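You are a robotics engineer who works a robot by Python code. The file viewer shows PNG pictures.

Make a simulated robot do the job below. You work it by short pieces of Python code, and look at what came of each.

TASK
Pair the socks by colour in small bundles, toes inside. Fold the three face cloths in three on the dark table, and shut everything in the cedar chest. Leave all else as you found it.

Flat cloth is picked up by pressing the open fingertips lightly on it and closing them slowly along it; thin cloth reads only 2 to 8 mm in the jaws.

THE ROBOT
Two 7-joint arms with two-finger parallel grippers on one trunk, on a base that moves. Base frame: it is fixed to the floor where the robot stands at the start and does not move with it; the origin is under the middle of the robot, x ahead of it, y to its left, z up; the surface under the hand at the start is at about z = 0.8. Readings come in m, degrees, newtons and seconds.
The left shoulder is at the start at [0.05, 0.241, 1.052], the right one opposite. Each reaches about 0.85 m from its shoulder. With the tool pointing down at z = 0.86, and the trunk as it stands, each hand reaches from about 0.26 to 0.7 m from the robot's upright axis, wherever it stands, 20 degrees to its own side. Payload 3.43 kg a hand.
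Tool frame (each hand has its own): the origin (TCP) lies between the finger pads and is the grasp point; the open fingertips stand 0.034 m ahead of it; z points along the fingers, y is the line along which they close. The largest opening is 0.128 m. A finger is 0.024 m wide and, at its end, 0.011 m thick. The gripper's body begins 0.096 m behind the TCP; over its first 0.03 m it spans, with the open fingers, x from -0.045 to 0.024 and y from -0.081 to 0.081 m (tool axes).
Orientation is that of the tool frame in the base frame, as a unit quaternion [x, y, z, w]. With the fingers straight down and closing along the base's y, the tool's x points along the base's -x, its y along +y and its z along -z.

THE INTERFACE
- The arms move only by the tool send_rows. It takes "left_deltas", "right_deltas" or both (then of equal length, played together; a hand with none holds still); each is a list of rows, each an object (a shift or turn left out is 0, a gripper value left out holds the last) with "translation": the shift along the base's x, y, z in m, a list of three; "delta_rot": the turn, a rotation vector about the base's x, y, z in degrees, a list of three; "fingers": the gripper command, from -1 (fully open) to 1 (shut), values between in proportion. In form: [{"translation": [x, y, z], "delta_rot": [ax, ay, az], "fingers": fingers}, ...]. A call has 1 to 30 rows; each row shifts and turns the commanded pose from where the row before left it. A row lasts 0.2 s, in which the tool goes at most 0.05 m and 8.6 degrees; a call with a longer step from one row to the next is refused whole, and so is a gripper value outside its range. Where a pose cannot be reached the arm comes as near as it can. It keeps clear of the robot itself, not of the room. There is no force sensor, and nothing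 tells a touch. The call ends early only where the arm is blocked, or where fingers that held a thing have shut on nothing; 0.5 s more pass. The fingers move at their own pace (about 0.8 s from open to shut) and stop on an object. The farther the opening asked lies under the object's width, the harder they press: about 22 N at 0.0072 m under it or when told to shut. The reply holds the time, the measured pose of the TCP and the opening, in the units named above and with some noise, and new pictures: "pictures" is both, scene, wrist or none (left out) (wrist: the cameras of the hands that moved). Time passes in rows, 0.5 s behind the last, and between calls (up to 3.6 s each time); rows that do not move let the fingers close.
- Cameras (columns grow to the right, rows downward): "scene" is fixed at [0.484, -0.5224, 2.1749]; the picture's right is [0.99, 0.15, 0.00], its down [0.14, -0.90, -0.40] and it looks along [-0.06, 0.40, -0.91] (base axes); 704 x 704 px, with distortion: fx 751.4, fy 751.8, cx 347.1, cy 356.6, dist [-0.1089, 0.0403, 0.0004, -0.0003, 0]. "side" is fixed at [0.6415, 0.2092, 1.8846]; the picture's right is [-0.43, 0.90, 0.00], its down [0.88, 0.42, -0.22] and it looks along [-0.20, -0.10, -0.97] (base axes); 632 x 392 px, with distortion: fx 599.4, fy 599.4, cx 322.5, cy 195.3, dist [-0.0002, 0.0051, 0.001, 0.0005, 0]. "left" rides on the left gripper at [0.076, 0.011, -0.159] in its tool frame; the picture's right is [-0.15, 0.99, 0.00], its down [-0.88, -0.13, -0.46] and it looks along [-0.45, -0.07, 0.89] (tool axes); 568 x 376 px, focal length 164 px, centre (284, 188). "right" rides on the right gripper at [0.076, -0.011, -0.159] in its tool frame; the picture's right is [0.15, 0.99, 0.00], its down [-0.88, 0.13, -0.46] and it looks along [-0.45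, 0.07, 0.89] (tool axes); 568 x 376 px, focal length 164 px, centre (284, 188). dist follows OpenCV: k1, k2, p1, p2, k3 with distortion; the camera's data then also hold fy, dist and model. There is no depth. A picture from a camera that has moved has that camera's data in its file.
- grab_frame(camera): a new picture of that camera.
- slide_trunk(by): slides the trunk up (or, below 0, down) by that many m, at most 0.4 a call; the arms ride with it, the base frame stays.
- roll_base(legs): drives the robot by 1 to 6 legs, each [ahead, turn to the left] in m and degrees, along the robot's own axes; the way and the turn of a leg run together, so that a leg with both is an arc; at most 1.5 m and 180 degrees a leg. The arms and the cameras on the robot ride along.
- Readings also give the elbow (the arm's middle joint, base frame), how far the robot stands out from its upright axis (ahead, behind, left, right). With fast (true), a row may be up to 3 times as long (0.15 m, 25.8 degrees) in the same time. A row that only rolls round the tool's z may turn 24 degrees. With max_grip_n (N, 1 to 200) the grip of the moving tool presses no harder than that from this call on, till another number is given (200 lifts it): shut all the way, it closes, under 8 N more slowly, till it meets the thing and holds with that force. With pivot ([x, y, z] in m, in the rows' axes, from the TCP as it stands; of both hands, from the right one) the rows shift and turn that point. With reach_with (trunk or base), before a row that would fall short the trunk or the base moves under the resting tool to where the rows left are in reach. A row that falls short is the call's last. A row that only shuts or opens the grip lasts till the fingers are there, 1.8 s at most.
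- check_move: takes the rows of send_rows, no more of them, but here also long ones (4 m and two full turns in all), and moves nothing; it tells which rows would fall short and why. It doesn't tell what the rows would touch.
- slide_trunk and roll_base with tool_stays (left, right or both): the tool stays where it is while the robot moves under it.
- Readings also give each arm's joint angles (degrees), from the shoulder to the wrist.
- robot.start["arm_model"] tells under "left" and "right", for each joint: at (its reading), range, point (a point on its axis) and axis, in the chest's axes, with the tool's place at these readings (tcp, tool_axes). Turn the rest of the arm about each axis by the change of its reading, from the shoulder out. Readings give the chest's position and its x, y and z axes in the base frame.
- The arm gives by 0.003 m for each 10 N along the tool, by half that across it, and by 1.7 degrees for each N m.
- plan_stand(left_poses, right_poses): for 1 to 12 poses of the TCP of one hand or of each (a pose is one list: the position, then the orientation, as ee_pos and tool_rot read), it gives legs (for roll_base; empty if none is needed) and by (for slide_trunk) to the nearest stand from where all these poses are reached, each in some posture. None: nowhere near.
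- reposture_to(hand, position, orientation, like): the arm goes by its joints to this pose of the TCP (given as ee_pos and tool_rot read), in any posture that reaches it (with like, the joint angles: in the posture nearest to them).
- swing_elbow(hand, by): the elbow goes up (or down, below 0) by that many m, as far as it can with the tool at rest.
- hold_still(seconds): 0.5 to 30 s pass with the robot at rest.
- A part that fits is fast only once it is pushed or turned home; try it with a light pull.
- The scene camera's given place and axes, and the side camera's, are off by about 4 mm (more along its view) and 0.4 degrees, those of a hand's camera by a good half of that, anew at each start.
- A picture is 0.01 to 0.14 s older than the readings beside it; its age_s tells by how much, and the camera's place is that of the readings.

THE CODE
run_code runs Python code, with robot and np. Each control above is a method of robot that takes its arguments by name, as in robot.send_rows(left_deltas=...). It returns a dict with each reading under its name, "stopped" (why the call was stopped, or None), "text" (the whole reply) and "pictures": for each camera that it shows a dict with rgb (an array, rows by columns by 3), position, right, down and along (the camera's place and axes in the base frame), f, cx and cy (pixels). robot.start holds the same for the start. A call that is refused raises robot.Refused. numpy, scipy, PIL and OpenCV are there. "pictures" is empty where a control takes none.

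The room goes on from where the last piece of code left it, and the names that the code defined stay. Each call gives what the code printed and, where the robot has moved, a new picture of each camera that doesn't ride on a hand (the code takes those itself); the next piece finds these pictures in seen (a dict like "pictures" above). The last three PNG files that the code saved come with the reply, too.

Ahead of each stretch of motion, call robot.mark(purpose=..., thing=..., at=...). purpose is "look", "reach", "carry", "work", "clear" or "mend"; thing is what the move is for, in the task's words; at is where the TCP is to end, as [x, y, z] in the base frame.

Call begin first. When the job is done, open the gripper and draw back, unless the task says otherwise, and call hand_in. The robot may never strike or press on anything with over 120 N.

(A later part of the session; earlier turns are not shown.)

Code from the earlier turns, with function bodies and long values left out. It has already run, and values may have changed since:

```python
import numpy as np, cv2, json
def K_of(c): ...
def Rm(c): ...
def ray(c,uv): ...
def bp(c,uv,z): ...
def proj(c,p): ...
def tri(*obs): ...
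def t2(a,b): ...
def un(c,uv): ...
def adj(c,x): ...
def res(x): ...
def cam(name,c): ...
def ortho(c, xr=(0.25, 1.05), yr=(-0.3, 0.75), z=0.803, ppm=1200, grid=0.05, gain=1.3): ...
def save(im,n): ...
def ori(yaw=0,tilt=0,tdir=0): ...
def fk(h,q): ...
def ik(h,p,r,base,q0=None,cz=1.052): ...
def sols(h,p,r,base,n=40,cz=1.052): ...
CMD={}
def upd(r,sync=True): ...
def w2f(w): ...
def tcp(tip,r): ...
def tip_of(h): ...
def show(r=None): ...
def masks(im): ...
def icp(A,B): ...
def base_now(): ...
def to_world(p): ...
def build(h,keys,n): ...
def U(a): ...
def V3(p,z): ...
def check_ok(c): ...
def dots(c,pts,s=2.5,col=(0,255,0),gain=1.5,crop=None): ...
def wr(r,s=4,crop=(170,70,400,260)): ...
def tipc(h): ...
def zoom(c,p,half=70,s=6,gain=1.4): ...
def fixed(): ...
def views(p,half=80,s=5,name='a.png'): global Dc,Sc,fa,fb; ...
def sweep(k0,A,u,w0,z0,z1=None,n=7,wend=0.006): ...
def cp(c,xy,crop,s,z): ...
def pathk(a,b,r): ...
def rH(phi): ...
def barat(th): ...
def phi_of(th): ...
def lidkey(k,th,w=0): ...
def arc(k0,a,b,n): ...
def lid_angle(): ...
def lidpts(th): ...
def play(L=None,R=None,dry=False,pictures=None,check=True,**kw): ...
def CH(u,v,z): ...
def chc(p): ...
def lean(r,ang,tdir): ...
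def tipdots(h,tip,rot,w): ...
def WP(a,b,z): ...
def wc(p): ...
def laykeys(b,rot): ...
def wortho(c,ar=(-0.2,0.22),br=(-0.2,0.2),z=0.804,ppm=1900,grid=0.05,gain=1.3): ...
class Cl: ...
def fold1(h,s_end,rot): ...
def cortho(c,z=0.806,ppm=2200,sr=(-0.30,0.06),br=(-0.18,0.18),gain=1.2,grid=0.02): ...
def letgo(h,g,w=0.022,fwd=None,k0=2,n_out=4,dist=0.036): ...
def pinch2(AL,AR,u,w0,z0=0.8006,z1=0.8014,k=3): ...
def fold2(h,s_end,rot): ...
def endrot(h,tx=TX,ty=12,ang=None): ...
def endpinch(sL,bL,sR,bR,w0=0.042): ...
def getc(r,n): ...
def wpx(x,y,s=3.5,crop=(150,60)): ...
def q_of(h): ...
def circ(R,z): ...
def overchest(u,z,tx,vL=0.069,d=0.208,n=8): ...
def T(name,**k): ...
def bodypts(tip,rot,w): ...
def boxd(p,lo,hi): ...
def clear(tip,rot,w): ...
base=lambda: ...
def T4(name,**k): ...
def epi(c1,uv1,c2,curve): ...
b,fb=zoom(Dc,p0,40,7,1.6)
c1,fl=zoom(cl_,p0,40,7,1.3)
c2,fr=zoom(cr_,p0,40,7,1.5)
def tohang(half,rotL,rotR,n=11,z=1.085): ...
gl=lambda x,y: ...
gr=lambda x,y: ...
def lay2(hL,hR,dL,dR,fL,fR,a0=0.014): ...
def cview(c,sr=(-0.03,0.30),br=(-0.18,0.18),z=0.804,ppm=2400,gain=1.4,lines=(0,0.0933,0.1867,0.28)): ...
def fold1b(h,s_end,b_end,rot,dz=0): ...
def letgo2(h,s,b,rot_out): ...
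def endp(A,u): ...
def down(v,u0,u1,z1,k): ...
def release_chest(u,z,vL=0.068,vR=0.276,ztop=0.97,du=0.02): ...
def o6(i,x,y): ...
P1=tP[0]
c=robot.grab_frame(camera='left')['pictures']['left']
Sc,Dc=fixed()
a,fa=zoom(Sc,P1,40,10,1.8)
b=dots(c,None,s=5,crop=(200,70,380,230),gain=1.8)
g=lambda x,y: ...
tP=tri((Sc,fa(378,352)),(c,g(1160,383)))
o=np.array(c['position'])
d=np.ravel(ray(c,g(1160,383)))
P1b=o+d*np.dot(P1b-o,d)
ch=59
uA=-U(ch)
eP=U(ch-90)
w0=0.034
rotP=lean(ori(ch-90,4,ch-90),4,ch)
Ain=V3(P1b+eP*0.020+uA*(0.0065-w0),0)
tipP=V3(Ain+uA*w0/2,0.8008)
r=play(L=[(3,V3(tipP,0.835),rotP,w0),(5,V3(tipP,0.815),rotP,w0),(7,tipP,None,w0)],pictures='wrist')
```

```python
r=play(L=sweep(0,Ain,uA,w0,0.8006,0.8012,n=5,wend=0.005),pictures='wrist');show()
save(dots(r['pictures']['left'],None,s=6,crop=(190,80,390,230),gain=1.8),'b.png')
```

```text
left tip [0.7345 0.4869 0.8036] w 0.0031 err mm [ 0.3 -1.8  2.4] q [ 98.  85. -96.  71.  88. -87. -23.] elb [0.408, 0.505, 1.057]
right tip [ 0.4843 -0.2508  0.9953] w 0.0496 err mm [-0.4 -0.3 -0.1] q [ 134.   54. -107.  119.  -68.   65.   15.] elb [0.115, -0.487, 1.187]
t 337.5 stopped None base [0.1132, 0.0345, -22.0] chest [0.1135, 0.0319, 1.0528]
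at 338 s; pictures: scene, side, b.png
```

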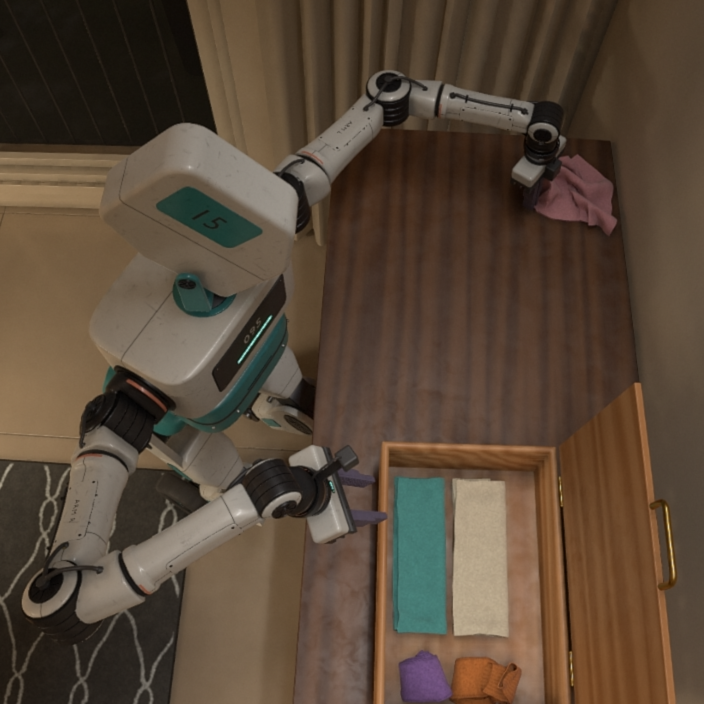

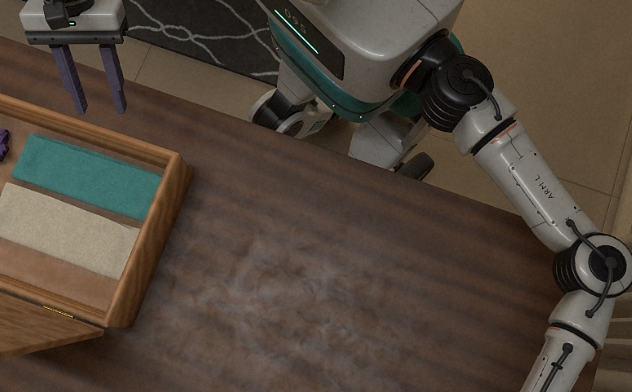

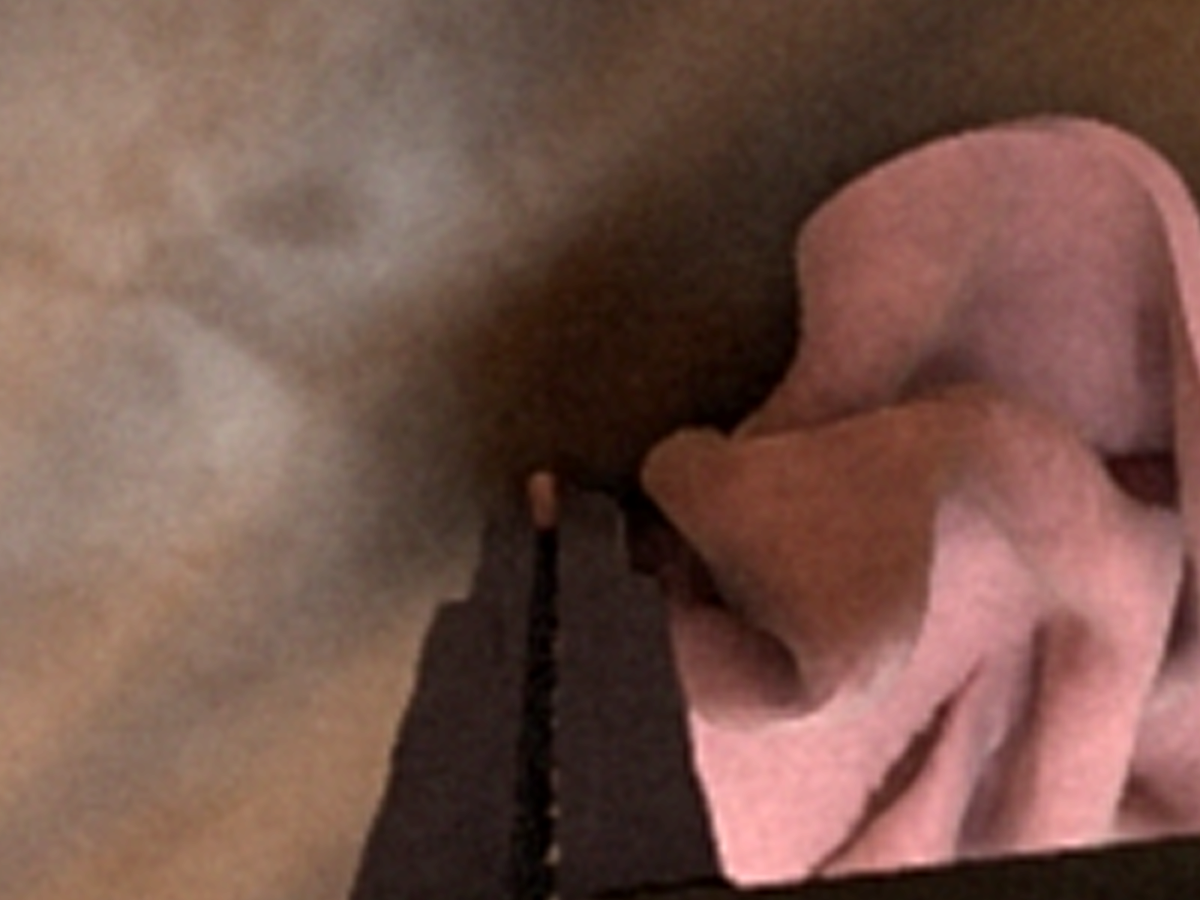

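```python
t0=tipc('left')
L=[(2,t0+np.array([-0.004,-0.006,0.03]),None,0),(7,np.array([0.705,0.42,0.98]),None,0),(15,np.array([0.665,0.235,1.14]),ori(-80,42,-12),0)]
robot.mark(purpose='work',thing='pink face cloth',at=tcp(L[-1][1],L[-1][2]).tolist())
r=play(L=L,pictures='wrist');show()
PA=r['pictures']
views([0.665,0.235,0.96],half=110,s=4)
save(dots(PA['left'],None,s=2.4),'b.png')
```

```text
left tip [0.6652 0.2347 1.14  ] w 0.0027 err mm [ 0.3 -0.1  0. ] q [ 126.   73.  -69.  112.   89. -110.  -23.] elb [0.438, 0.475, 1.124]
right tip [ 0.4849 -0.2504  0.9953] w 0.0496 err mm [ 0.2  0.1 -0.1] q [ 134.   54. -107.  119.  -68.   65.   15.] elb [0.115, -0.487, 1.187]
t 340.9 stopped None base [0.1132, 0.0345, -22.0] chest [0.1142, 0.0324, 1.053]
at 341 s; pictures: scene, side, a.png, b.png
```

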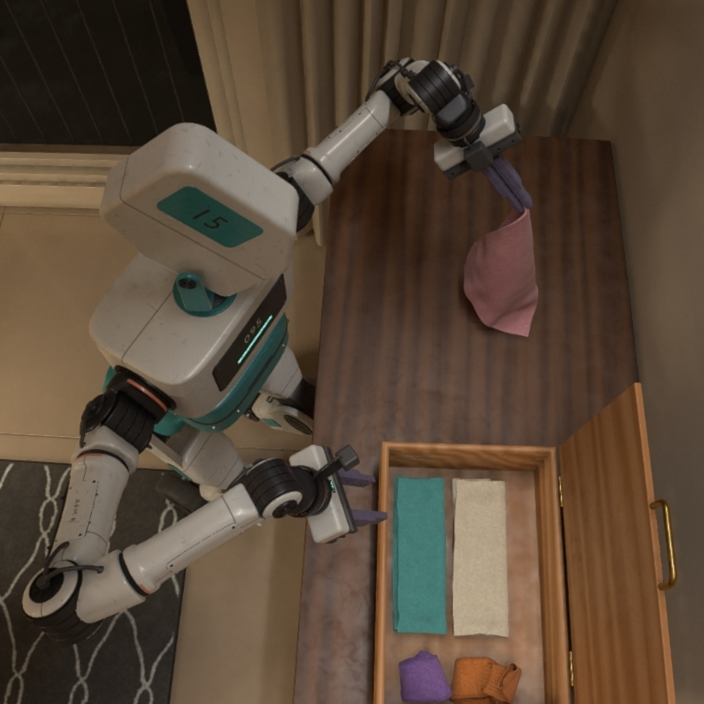

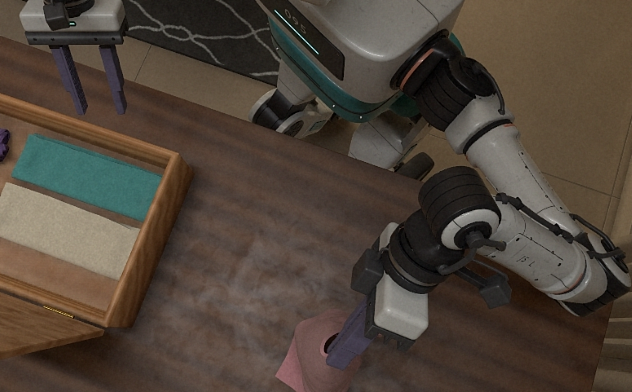

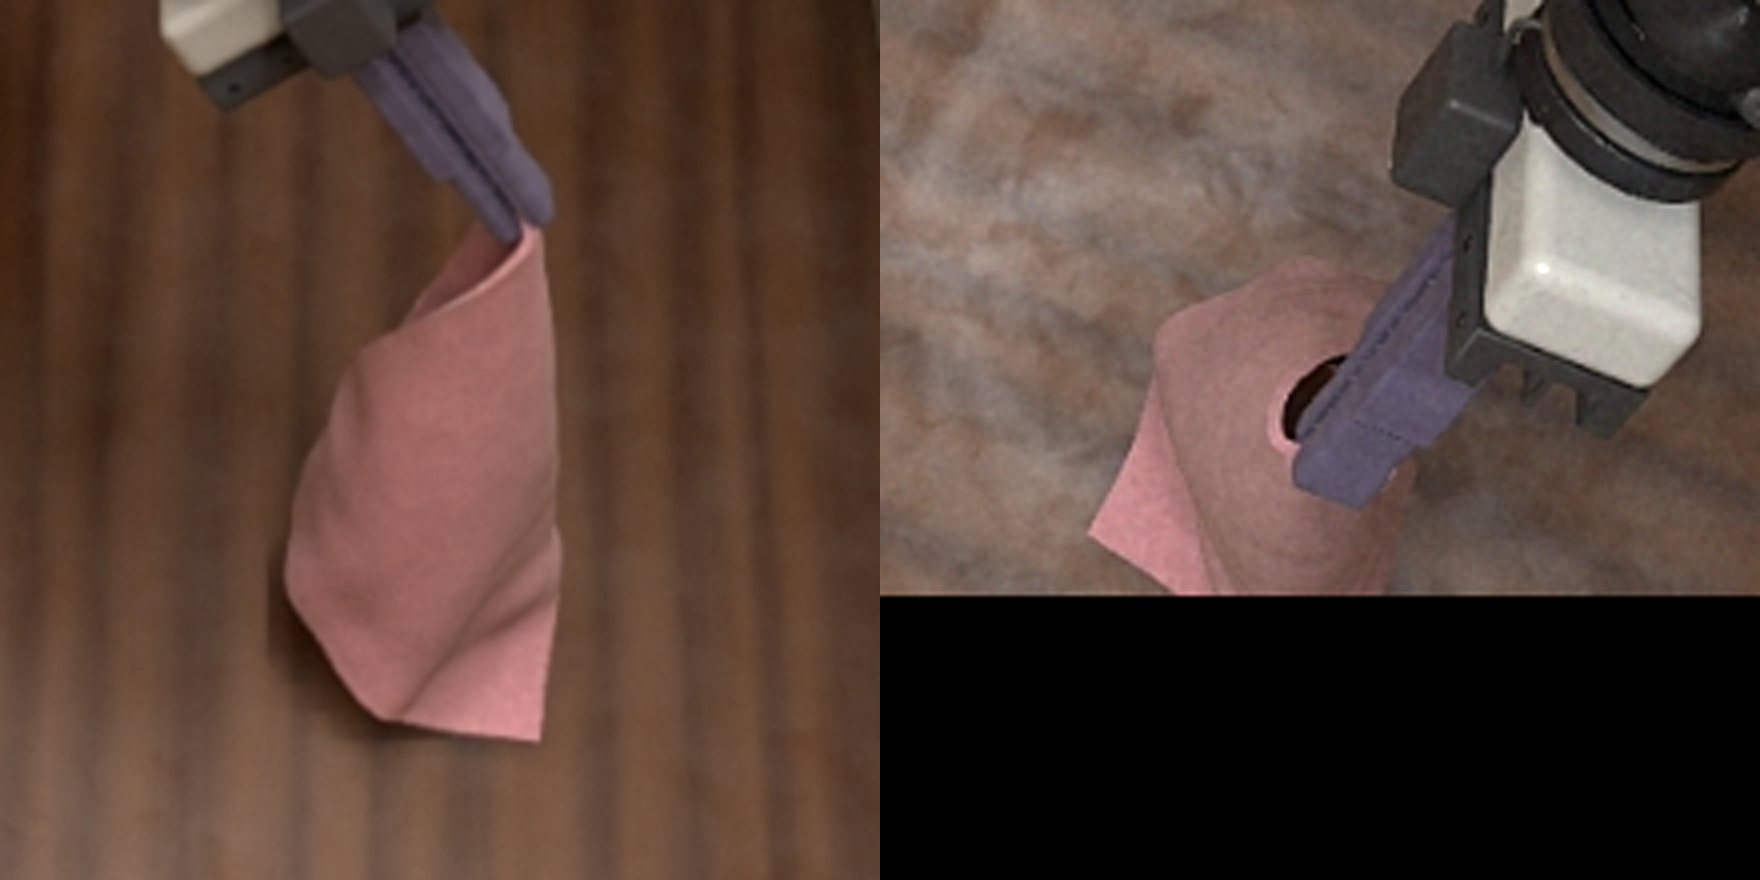

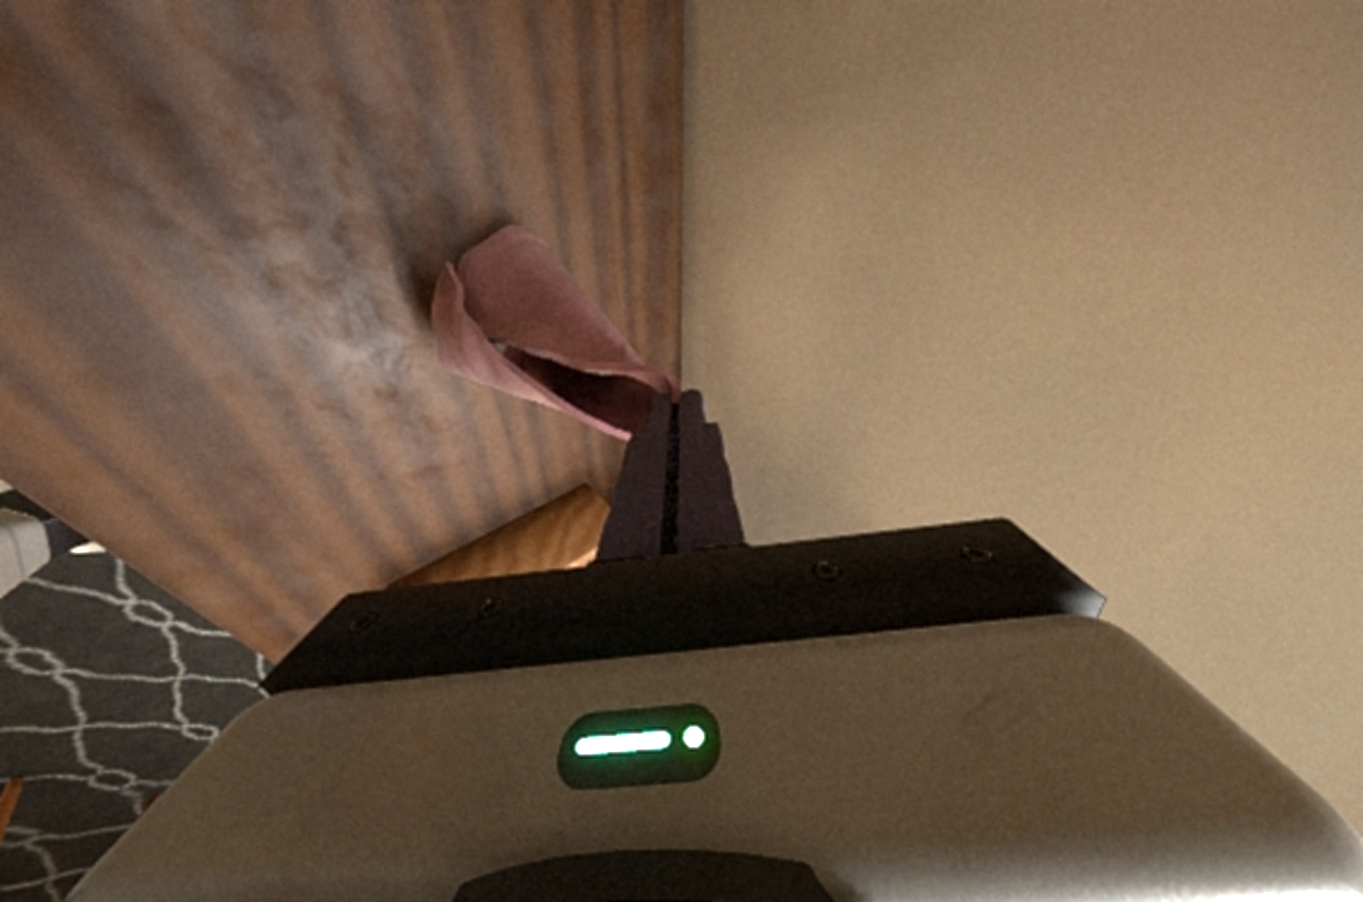

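```python
robot.mark(purpose='work',thing='pink face cloth',at=CMD['left'][0].tolist())
r=upd(robot.roll_base(legs=[[0,28.2]],tool_stays='left'));show();print(r['text'][-300:])
cl_=robot.grab_frame(camera='left')['pictures']['left'];cr_=robot.grab_frame(camera='right')['pictures']['right']
views([0.665,0.235,0.96],half=110,s=4)
save(np.hstack([dots(cl_,None,s=3,crop=(100,20,400,260)),dots(cr_,None,s=3,crop=(80,0,380,240))]),'b.png')
```

```text
left tip [0.6646 0.2372 1.1396] w 0.0027 err mm [0. 0. 0.] q [118.  38. -74.  92.  88. -89. -30.] elb [0.338, 0.478, 1.179]
right tip [ 0.5752 -0.0401  0.9954] w 0.0496 err mm [0. 0. 0.] q [ 134.   54. -106.  118.  -68.   65.   14.] elb [0.363, -0.423, 1.185]
t 346.2 stopped None base [0.1126, 0.0351, 6.5] chest [0.1142, 0.0323, 1.0524]
 14.2]
right_elbow: [0.363, -0.423, 1.185]
trunk travel left (down, up): [-0.224, 0.177]
robot x, y, heading: [0.1126, 0.0351, 6.5]
stands out: [0.58, 0.28, 0.49, 0.55]
chest position: [0.1142, 0.0323, 1.0524]
chest axes: [[0.9937, 0.1121, -0.0001], [-0.1121, 0.9937, 0.0001], [0.0001, -0.0001, 1.0]]
at 347 s; pictures: scene, side, a.png, b.png
```

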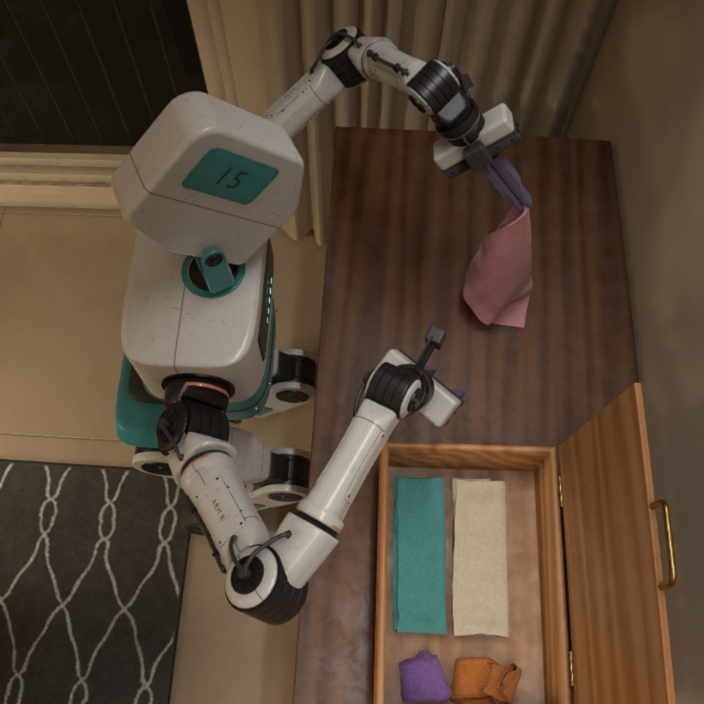

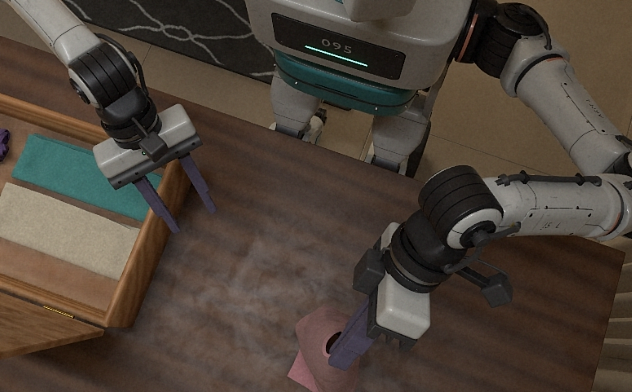

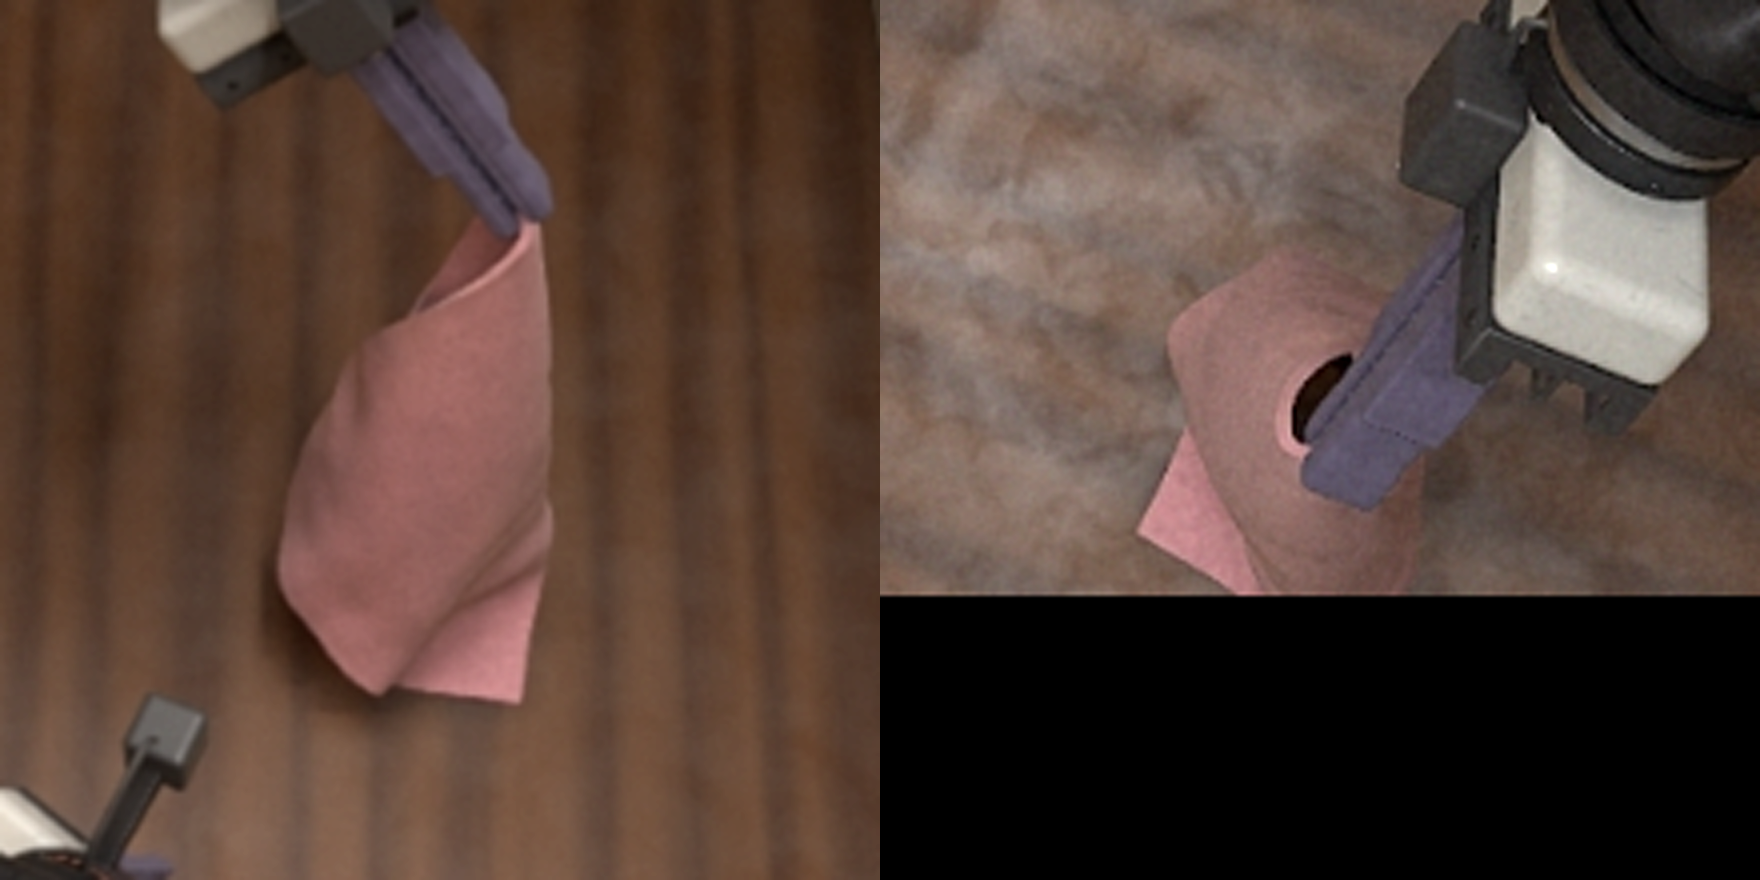

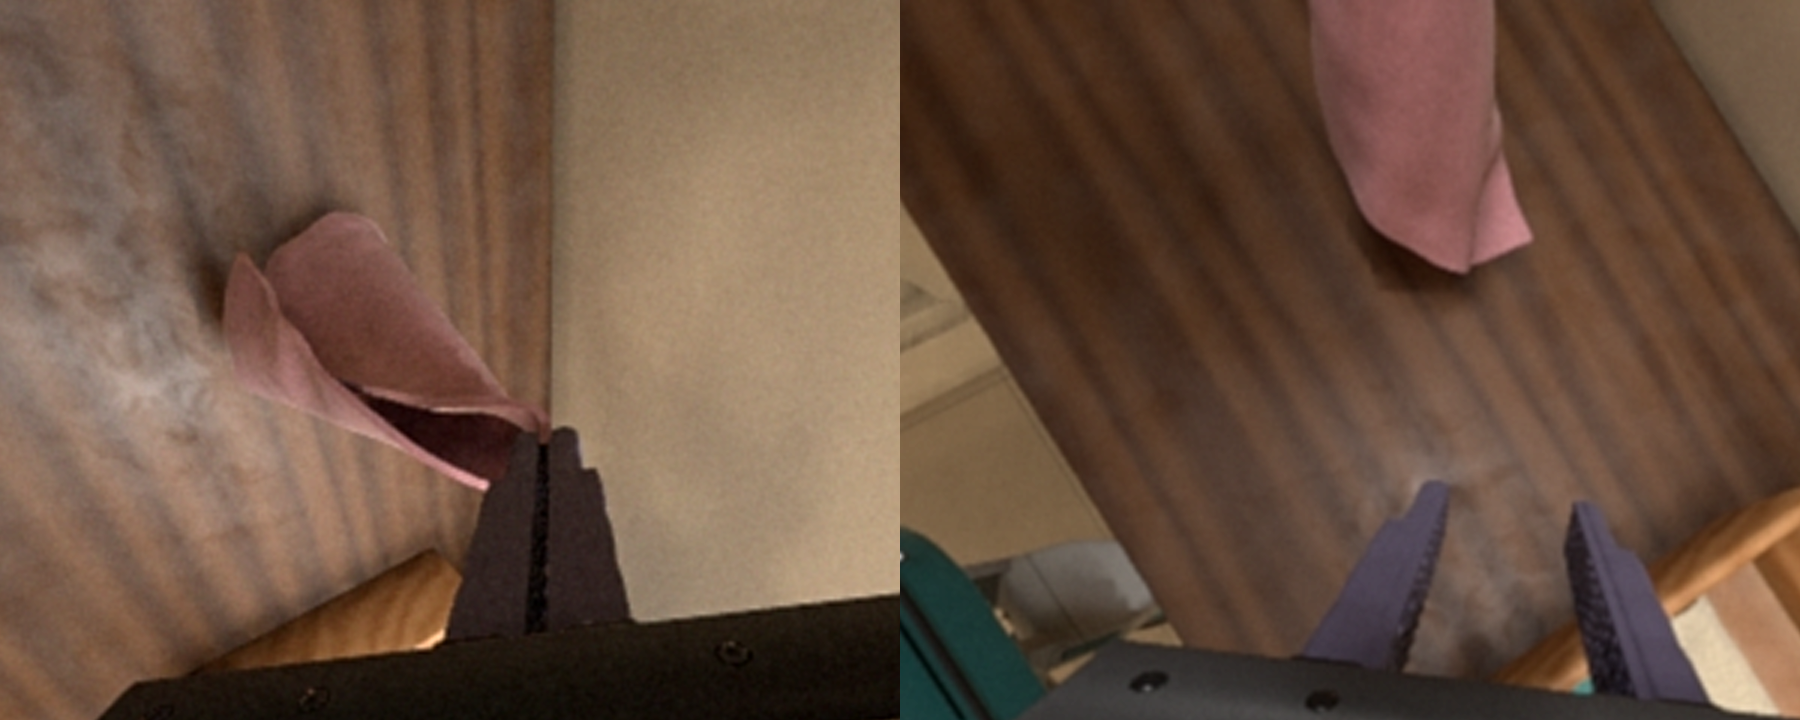

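```python
g=lambda x,y:wpx(x,y,3,(100,20));t0=tipc('left')
for nm,p in(('P2',(242,253)),('low1',(226,310)),('low2',(240,380))):
  for z in(0.92,0.90,0.88,0.86):
    q=bp(cl_,g(*p),z);d=q-t0;print(nm,q.round(3),round(np.linalg.norm(d),3),round(np.degrees(np.arctan2(d[1],d[0]))),round(np.hypot(*d[:2]),3))
for yw in(40,60,80): 
    play(L=[(14,np.array([0.665,0.237,1.15]),ori(yw,40,-14),0)],dry=True)
```

```text
P2 [0.613 0.283 0.92 ] 0.23 139 0.069
P2 [0.617 0.279 0.9  ] 0.248 138 0.063
P2 [0.621 0.276 0.88 ] 0.266 138 0.058
P2 [0.626 0.273 0.86 ] 0.285 138 0.053
low1 [0.597 0.253 0.92 ] 0.23 167 0.069
low1 [0.6   0.248 0.9  ] 0.248 171 0.065
low1 [0.604 0.243 0.88 ] 0.267 175 0.061
low1 [0.607 0.238 0.86 ] 0.285 179 0.058
low2 [0.594 0.211 0.92 ] 0.232 -159 0.075
low2 [0.597 0.203 0.9  ] 0.251 -153 0.076
low2 [0.6   0.196 0.88 ] 0.271 -147 0.077
low2 [0.603 0.188 0.86 ] 0.29 -142 0.078
16 rows: every row is in reach
18 rows: every row is in reach
20 rows: every row is in reach
at 347 s; pictures: scene, side
```

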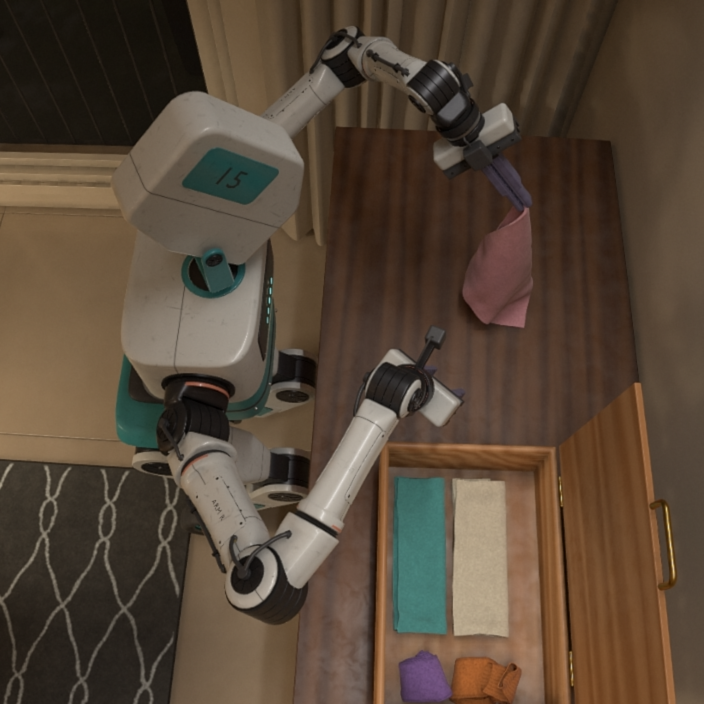

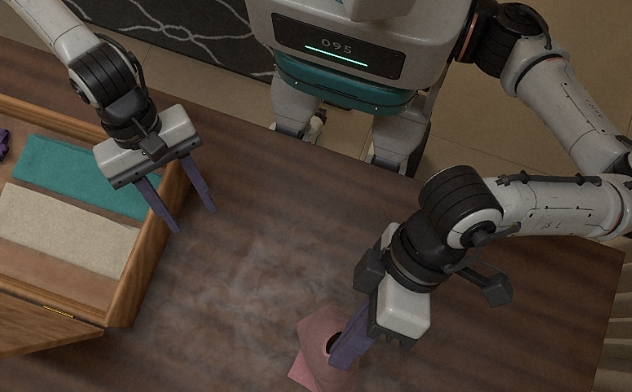

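```python
L=[(16,np.array([0.675,0.225,1.16]),ori(52,42,-12),0)]
R=[(16,np.array([0.585,0.065,0.975]),ori(36-180,52,36),0.045)]
robot.mark(purpose='work',thing='pink face cloth',at=tcp(L[-1][1],L[-1][2]).tolist())
r=play(L=L,R=R,pictures='wrist');show()
cl_=r['pictures']['left'];cr_=r['pictures']['right']
views([0.665,0.225,0.96],half=110,s=4)
save(np.hstack([dots(cl_,None,s=3,crop=(180,0,480,240)),dots(cr_,None,s=3,crop=(130,0,430,240))]),'b.png')
```

```text
left tip [0.6752 0.225  1.1597] w 0.0027 err mm [ 0.1  0.1 -0.4] q [119.  34. -72.  86.  87. -91. 100.] elb [0.35, 0.459, 1.186]
right tip [0.5844 0.0652 0.9748] w 0.0469 err mm [-0.5  0.2 -0.1] q [ 131.   37. -110.  133. -116.   54.   82.] elb [0.408, -0.351, 1.216]
t 351.0 stopped None base [0.1126, 0.0351, 6.5] chest [0.1141, 0.0324, 1.0519]
at 351 s; pictures: scene, side, a.png, b.png
```

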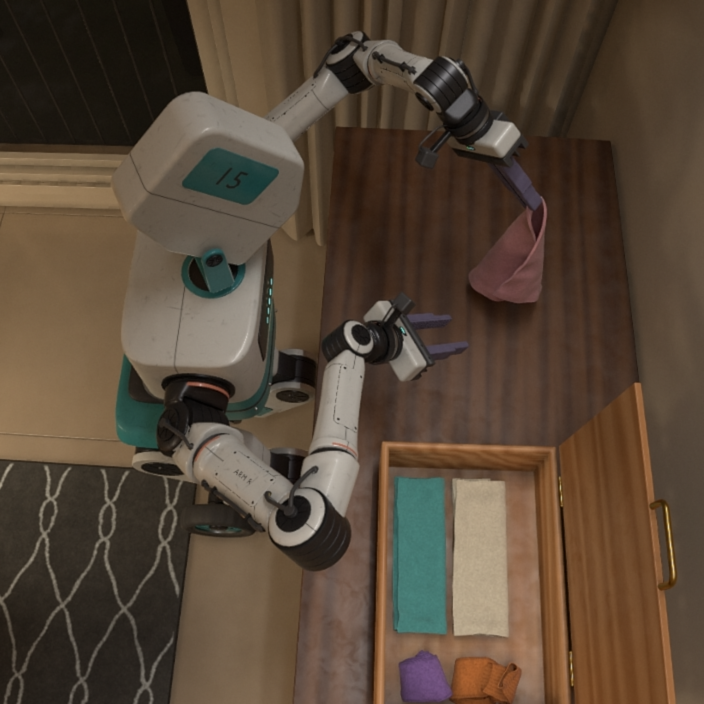

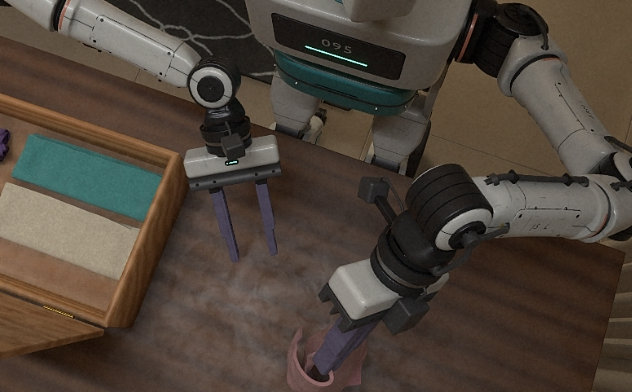

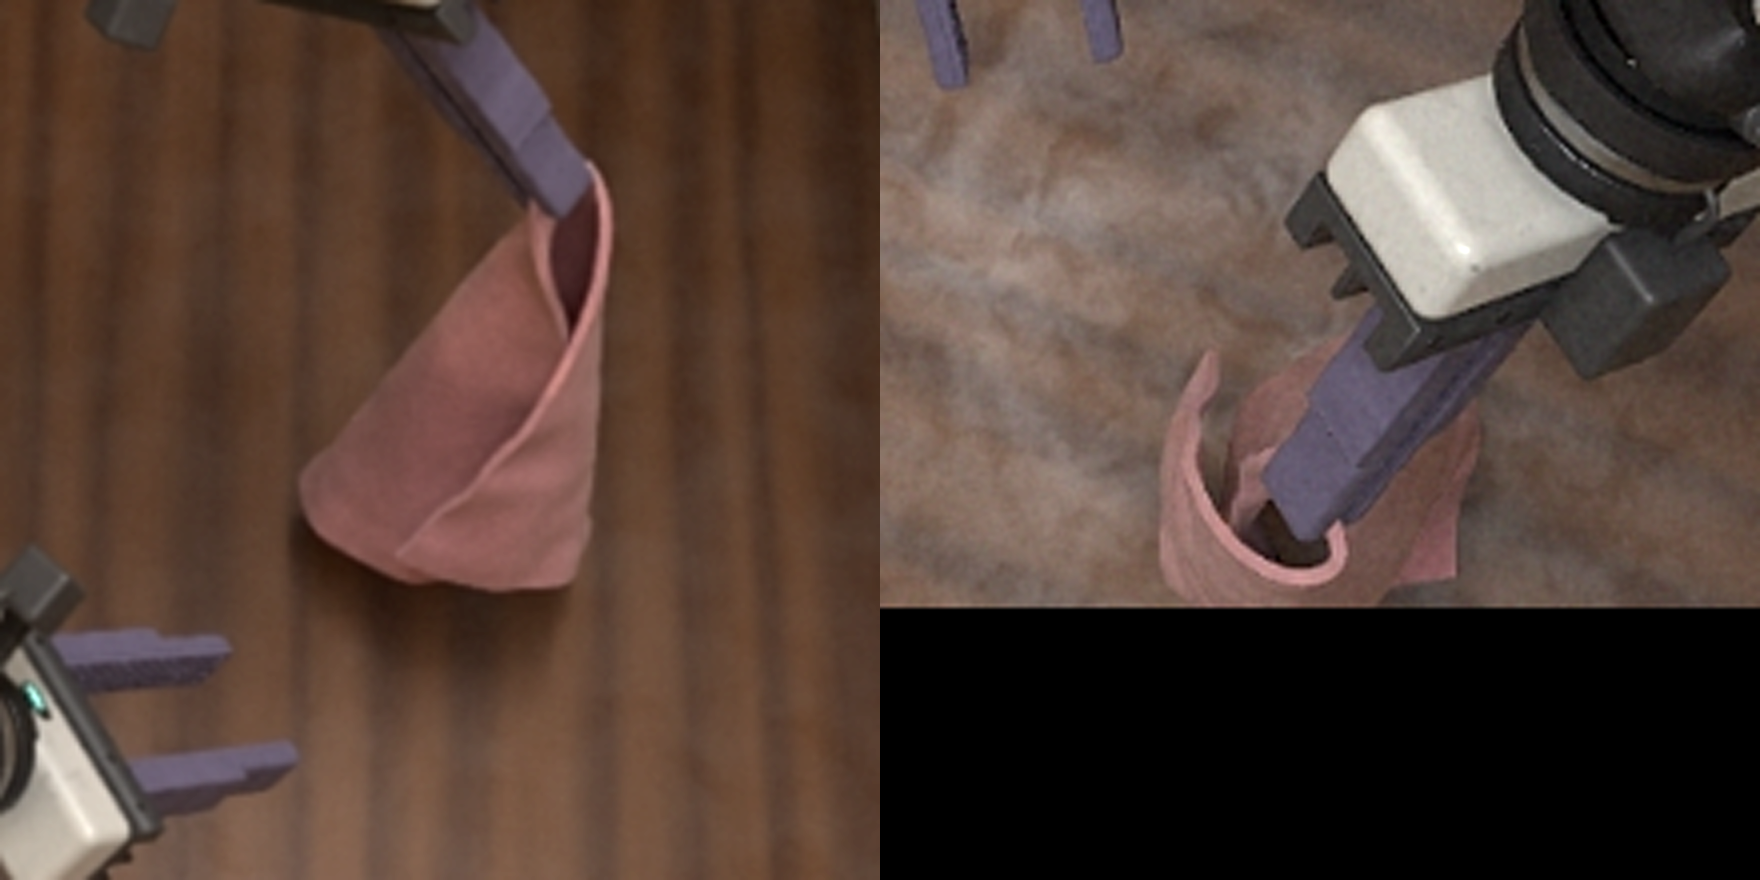

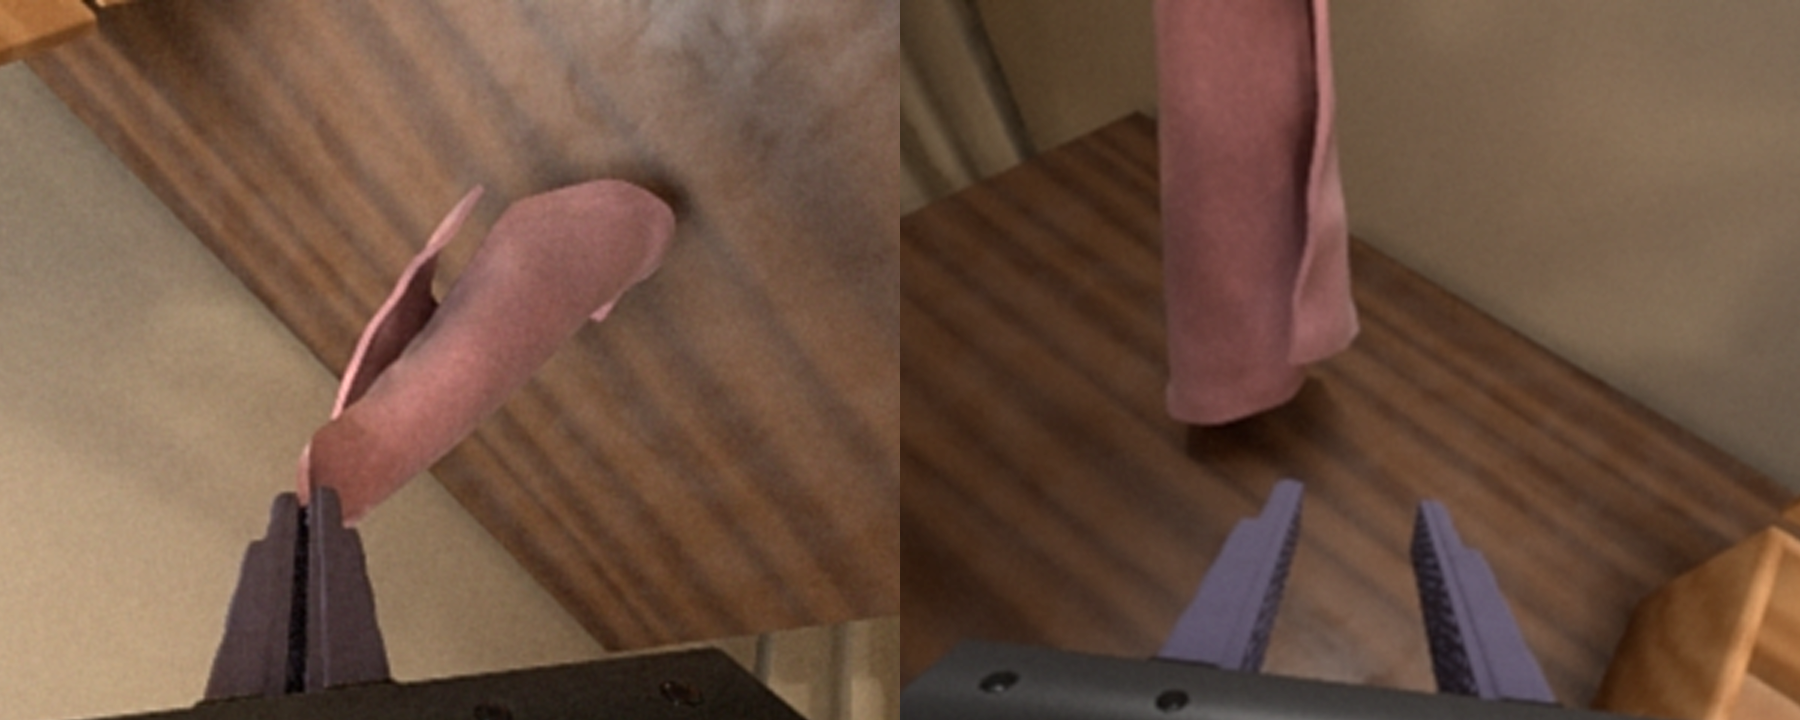

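```python
def four(p0,half=40,s=7):
    global Sc,Dc,cl_,cr_,fa,fb,fl,fr
    Sc,Dc=fixed();cl_=robot.grab_frame(camera='left')['pictures']['left'];cr_=robot.grab_frame(camera='right')['pictures']['right']
    a,fa=zoom(Sc,p0,half,s,1.6);b,fb=zoom(Dc,p0,half,s,1.6);c1,fl=zoom(cl_,p0,half,s,1.3);c2,fr=zoom(cr_,p0,half,s,1.5)
    save(np.vstack([np.hstack([a,b]),np.hstack([c1,c2])]),'a.png')
four([0.675,0.175,0.92])
```

```text
at 351 s; pictures: a.png
```

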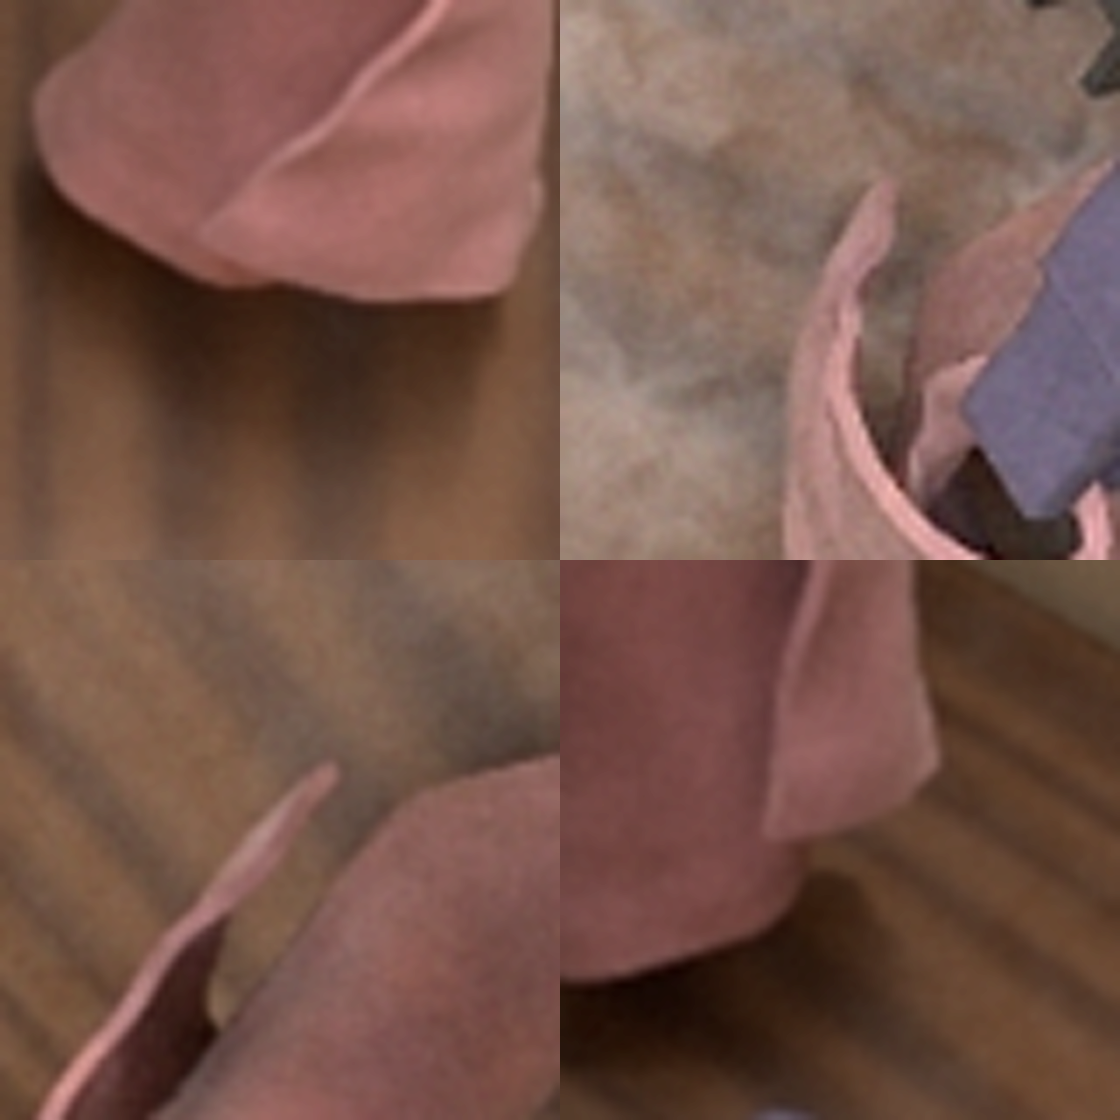

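```python
Bt=T4('P2',s=(197,238),d=(888,178),l=(335,763),r=(766,838))
print(np.linalg.norm(Bt-tipc('left')),Bt-tipc('left'))
cur=[fr(x-560,y-560) for x,y in[(766,838),(772,770),(778,700),(795,640),(815,570)]]
for p in[(232,200),(275,162),(325,130),(370,72),(435,5)]: print('edge',epi(Sc,fa(*p),cr_,cur))
cur=[fr(x-560,y-560) for x,y in[(766,838),(830,835),(880,815),(920,790),(938,765)]]
for p in[(245,265),(290,285),(360,300),(440,300),(505,292)]: print('low',epi(Sc,fa(*p),cr_,cur))
for hd in(0,10,20,30):
    ro=ori(hd-180,58,hd)
    for back in(0.03,-0.03):
        tp=Bt-ro.apply([0,0,back])
        q,e,er,pts=ik('right',tcp(tp,ro),ro,base(),q0=q_of('right'));print('   R',hd,back,round(e,1),round(er,1),q.round())
```

```text
P2 (array([0.6469, 0.1734, 0.9421]), [0.0009, 0.0029, 0.0034, 0.0023])
0.22573282908502199 [-0.0281 -0.0516 -0.2179]
edge (array([0.6549, 0.1827, 0.9496]), 0.0001)
edge (array([0.6638, 0.1891, 0.9614]), 0.0001)
edge (array([0.6732, 0.1893, 0.981 ]), 0.0)
edge (array([0.6857, 0.2039, 0.9802]), 0.0049)
edge (array([0.7068, 0.2317, 0.9618]), 0.0112)
low (array([0.6618, 0.1726, 0.9341]), 0.0001)
low (array([0.6741, 0.1679, 0.9349]), 0.0)
low (array([0.6933, 0.1671, 0.9334]), 0.0)
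low (array([0.7199, 0.1867, 0.9049]), 0.0003)
low (array([0.744 , 0.2096, 0.8731]), 0.0)
   R 0 0.03 0.0 0.0 [ 127.  -10. -109.   99. -111.   84.  118.]
   R 0 -0.03 0.0 0.0 [ 119.   -9. -113.   92. -118.   80.  115.]
   R 10 0.03 0.0 0.0 [ 126.   -2. -109.  108. -118.   78.  114.]
   R 10 -0.03 0.0 0.0 [ 118.   -2. -113.  100. -125.   74.  111.]
   R 20 0.03 0.0 0.0 [ 124.    7. -109.  115. -125.   71.  108.]
   R 20 -0.03 0.0 0.0 [ 117.    5. -112.  105. -131.   67.  105.]
   R 30 0.03 0.0 0.0 [ 121.   16. -109.  119. -131.   62.   99.]
   R 30 -0.03 0.0 0.0 [ 115.   12. -111.  108. -135.   58.   97.]
at 351 s; pictures: none, as the robot has not moved
```

```python
hd=6;rotB=ori(hd-180,62,hd);zB=rotB.apply([0,0,1]);xB=rotB.apply([1,0,0]);nB=U(hd+90)
Bm=Bt.copy()
gB=Bm+zB*0.029+xB*0.015
w=0.032;off=-nB*(w/2-0.011)
pre=gB+off-zB*0.048
print(gB,pre)
robot.mark(purpose='reach',thing='pink face cloth',at=tcp(gB,rotB).tolist())
r=play(R=[(4,pre-zB*0.018-nB*0.025,None,w),(7,pre,rotB,w)],pictures='wrist');show()
four([0.665,0.175,0.94])
save(dots(cr_,tipdots('right',gB+off,rotB,w),s=6,crop=(220,70,360,210),col=(0,255,0)),'b.png')
```

```text
[0.6793 0.1768 0.9417] [0.6377 0.1674 0.9642]
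left tip [0.6752 0.2245 1.1599] w 0.0027 err mm [ 0.1 -0.4 -0.2] q [119.  34. -72.  86.  87. -91. 100.] elb [0.35, 0.459, 1.187]
right tip [0.6381 0.1676 0.9643] w 0.032 err mm [0.4 0.2 0.1] q [ 123.   -5. -109.  104. -122.   84.  116.] elb [0.445, -0.128, 1.215]
t 353.4 stopped None base [0.1126, 0.0351, 6.5] chest [0.1141, 0.0322, 1.0523]
at 354 s; pictures: scene, side, a.png, b.png
```

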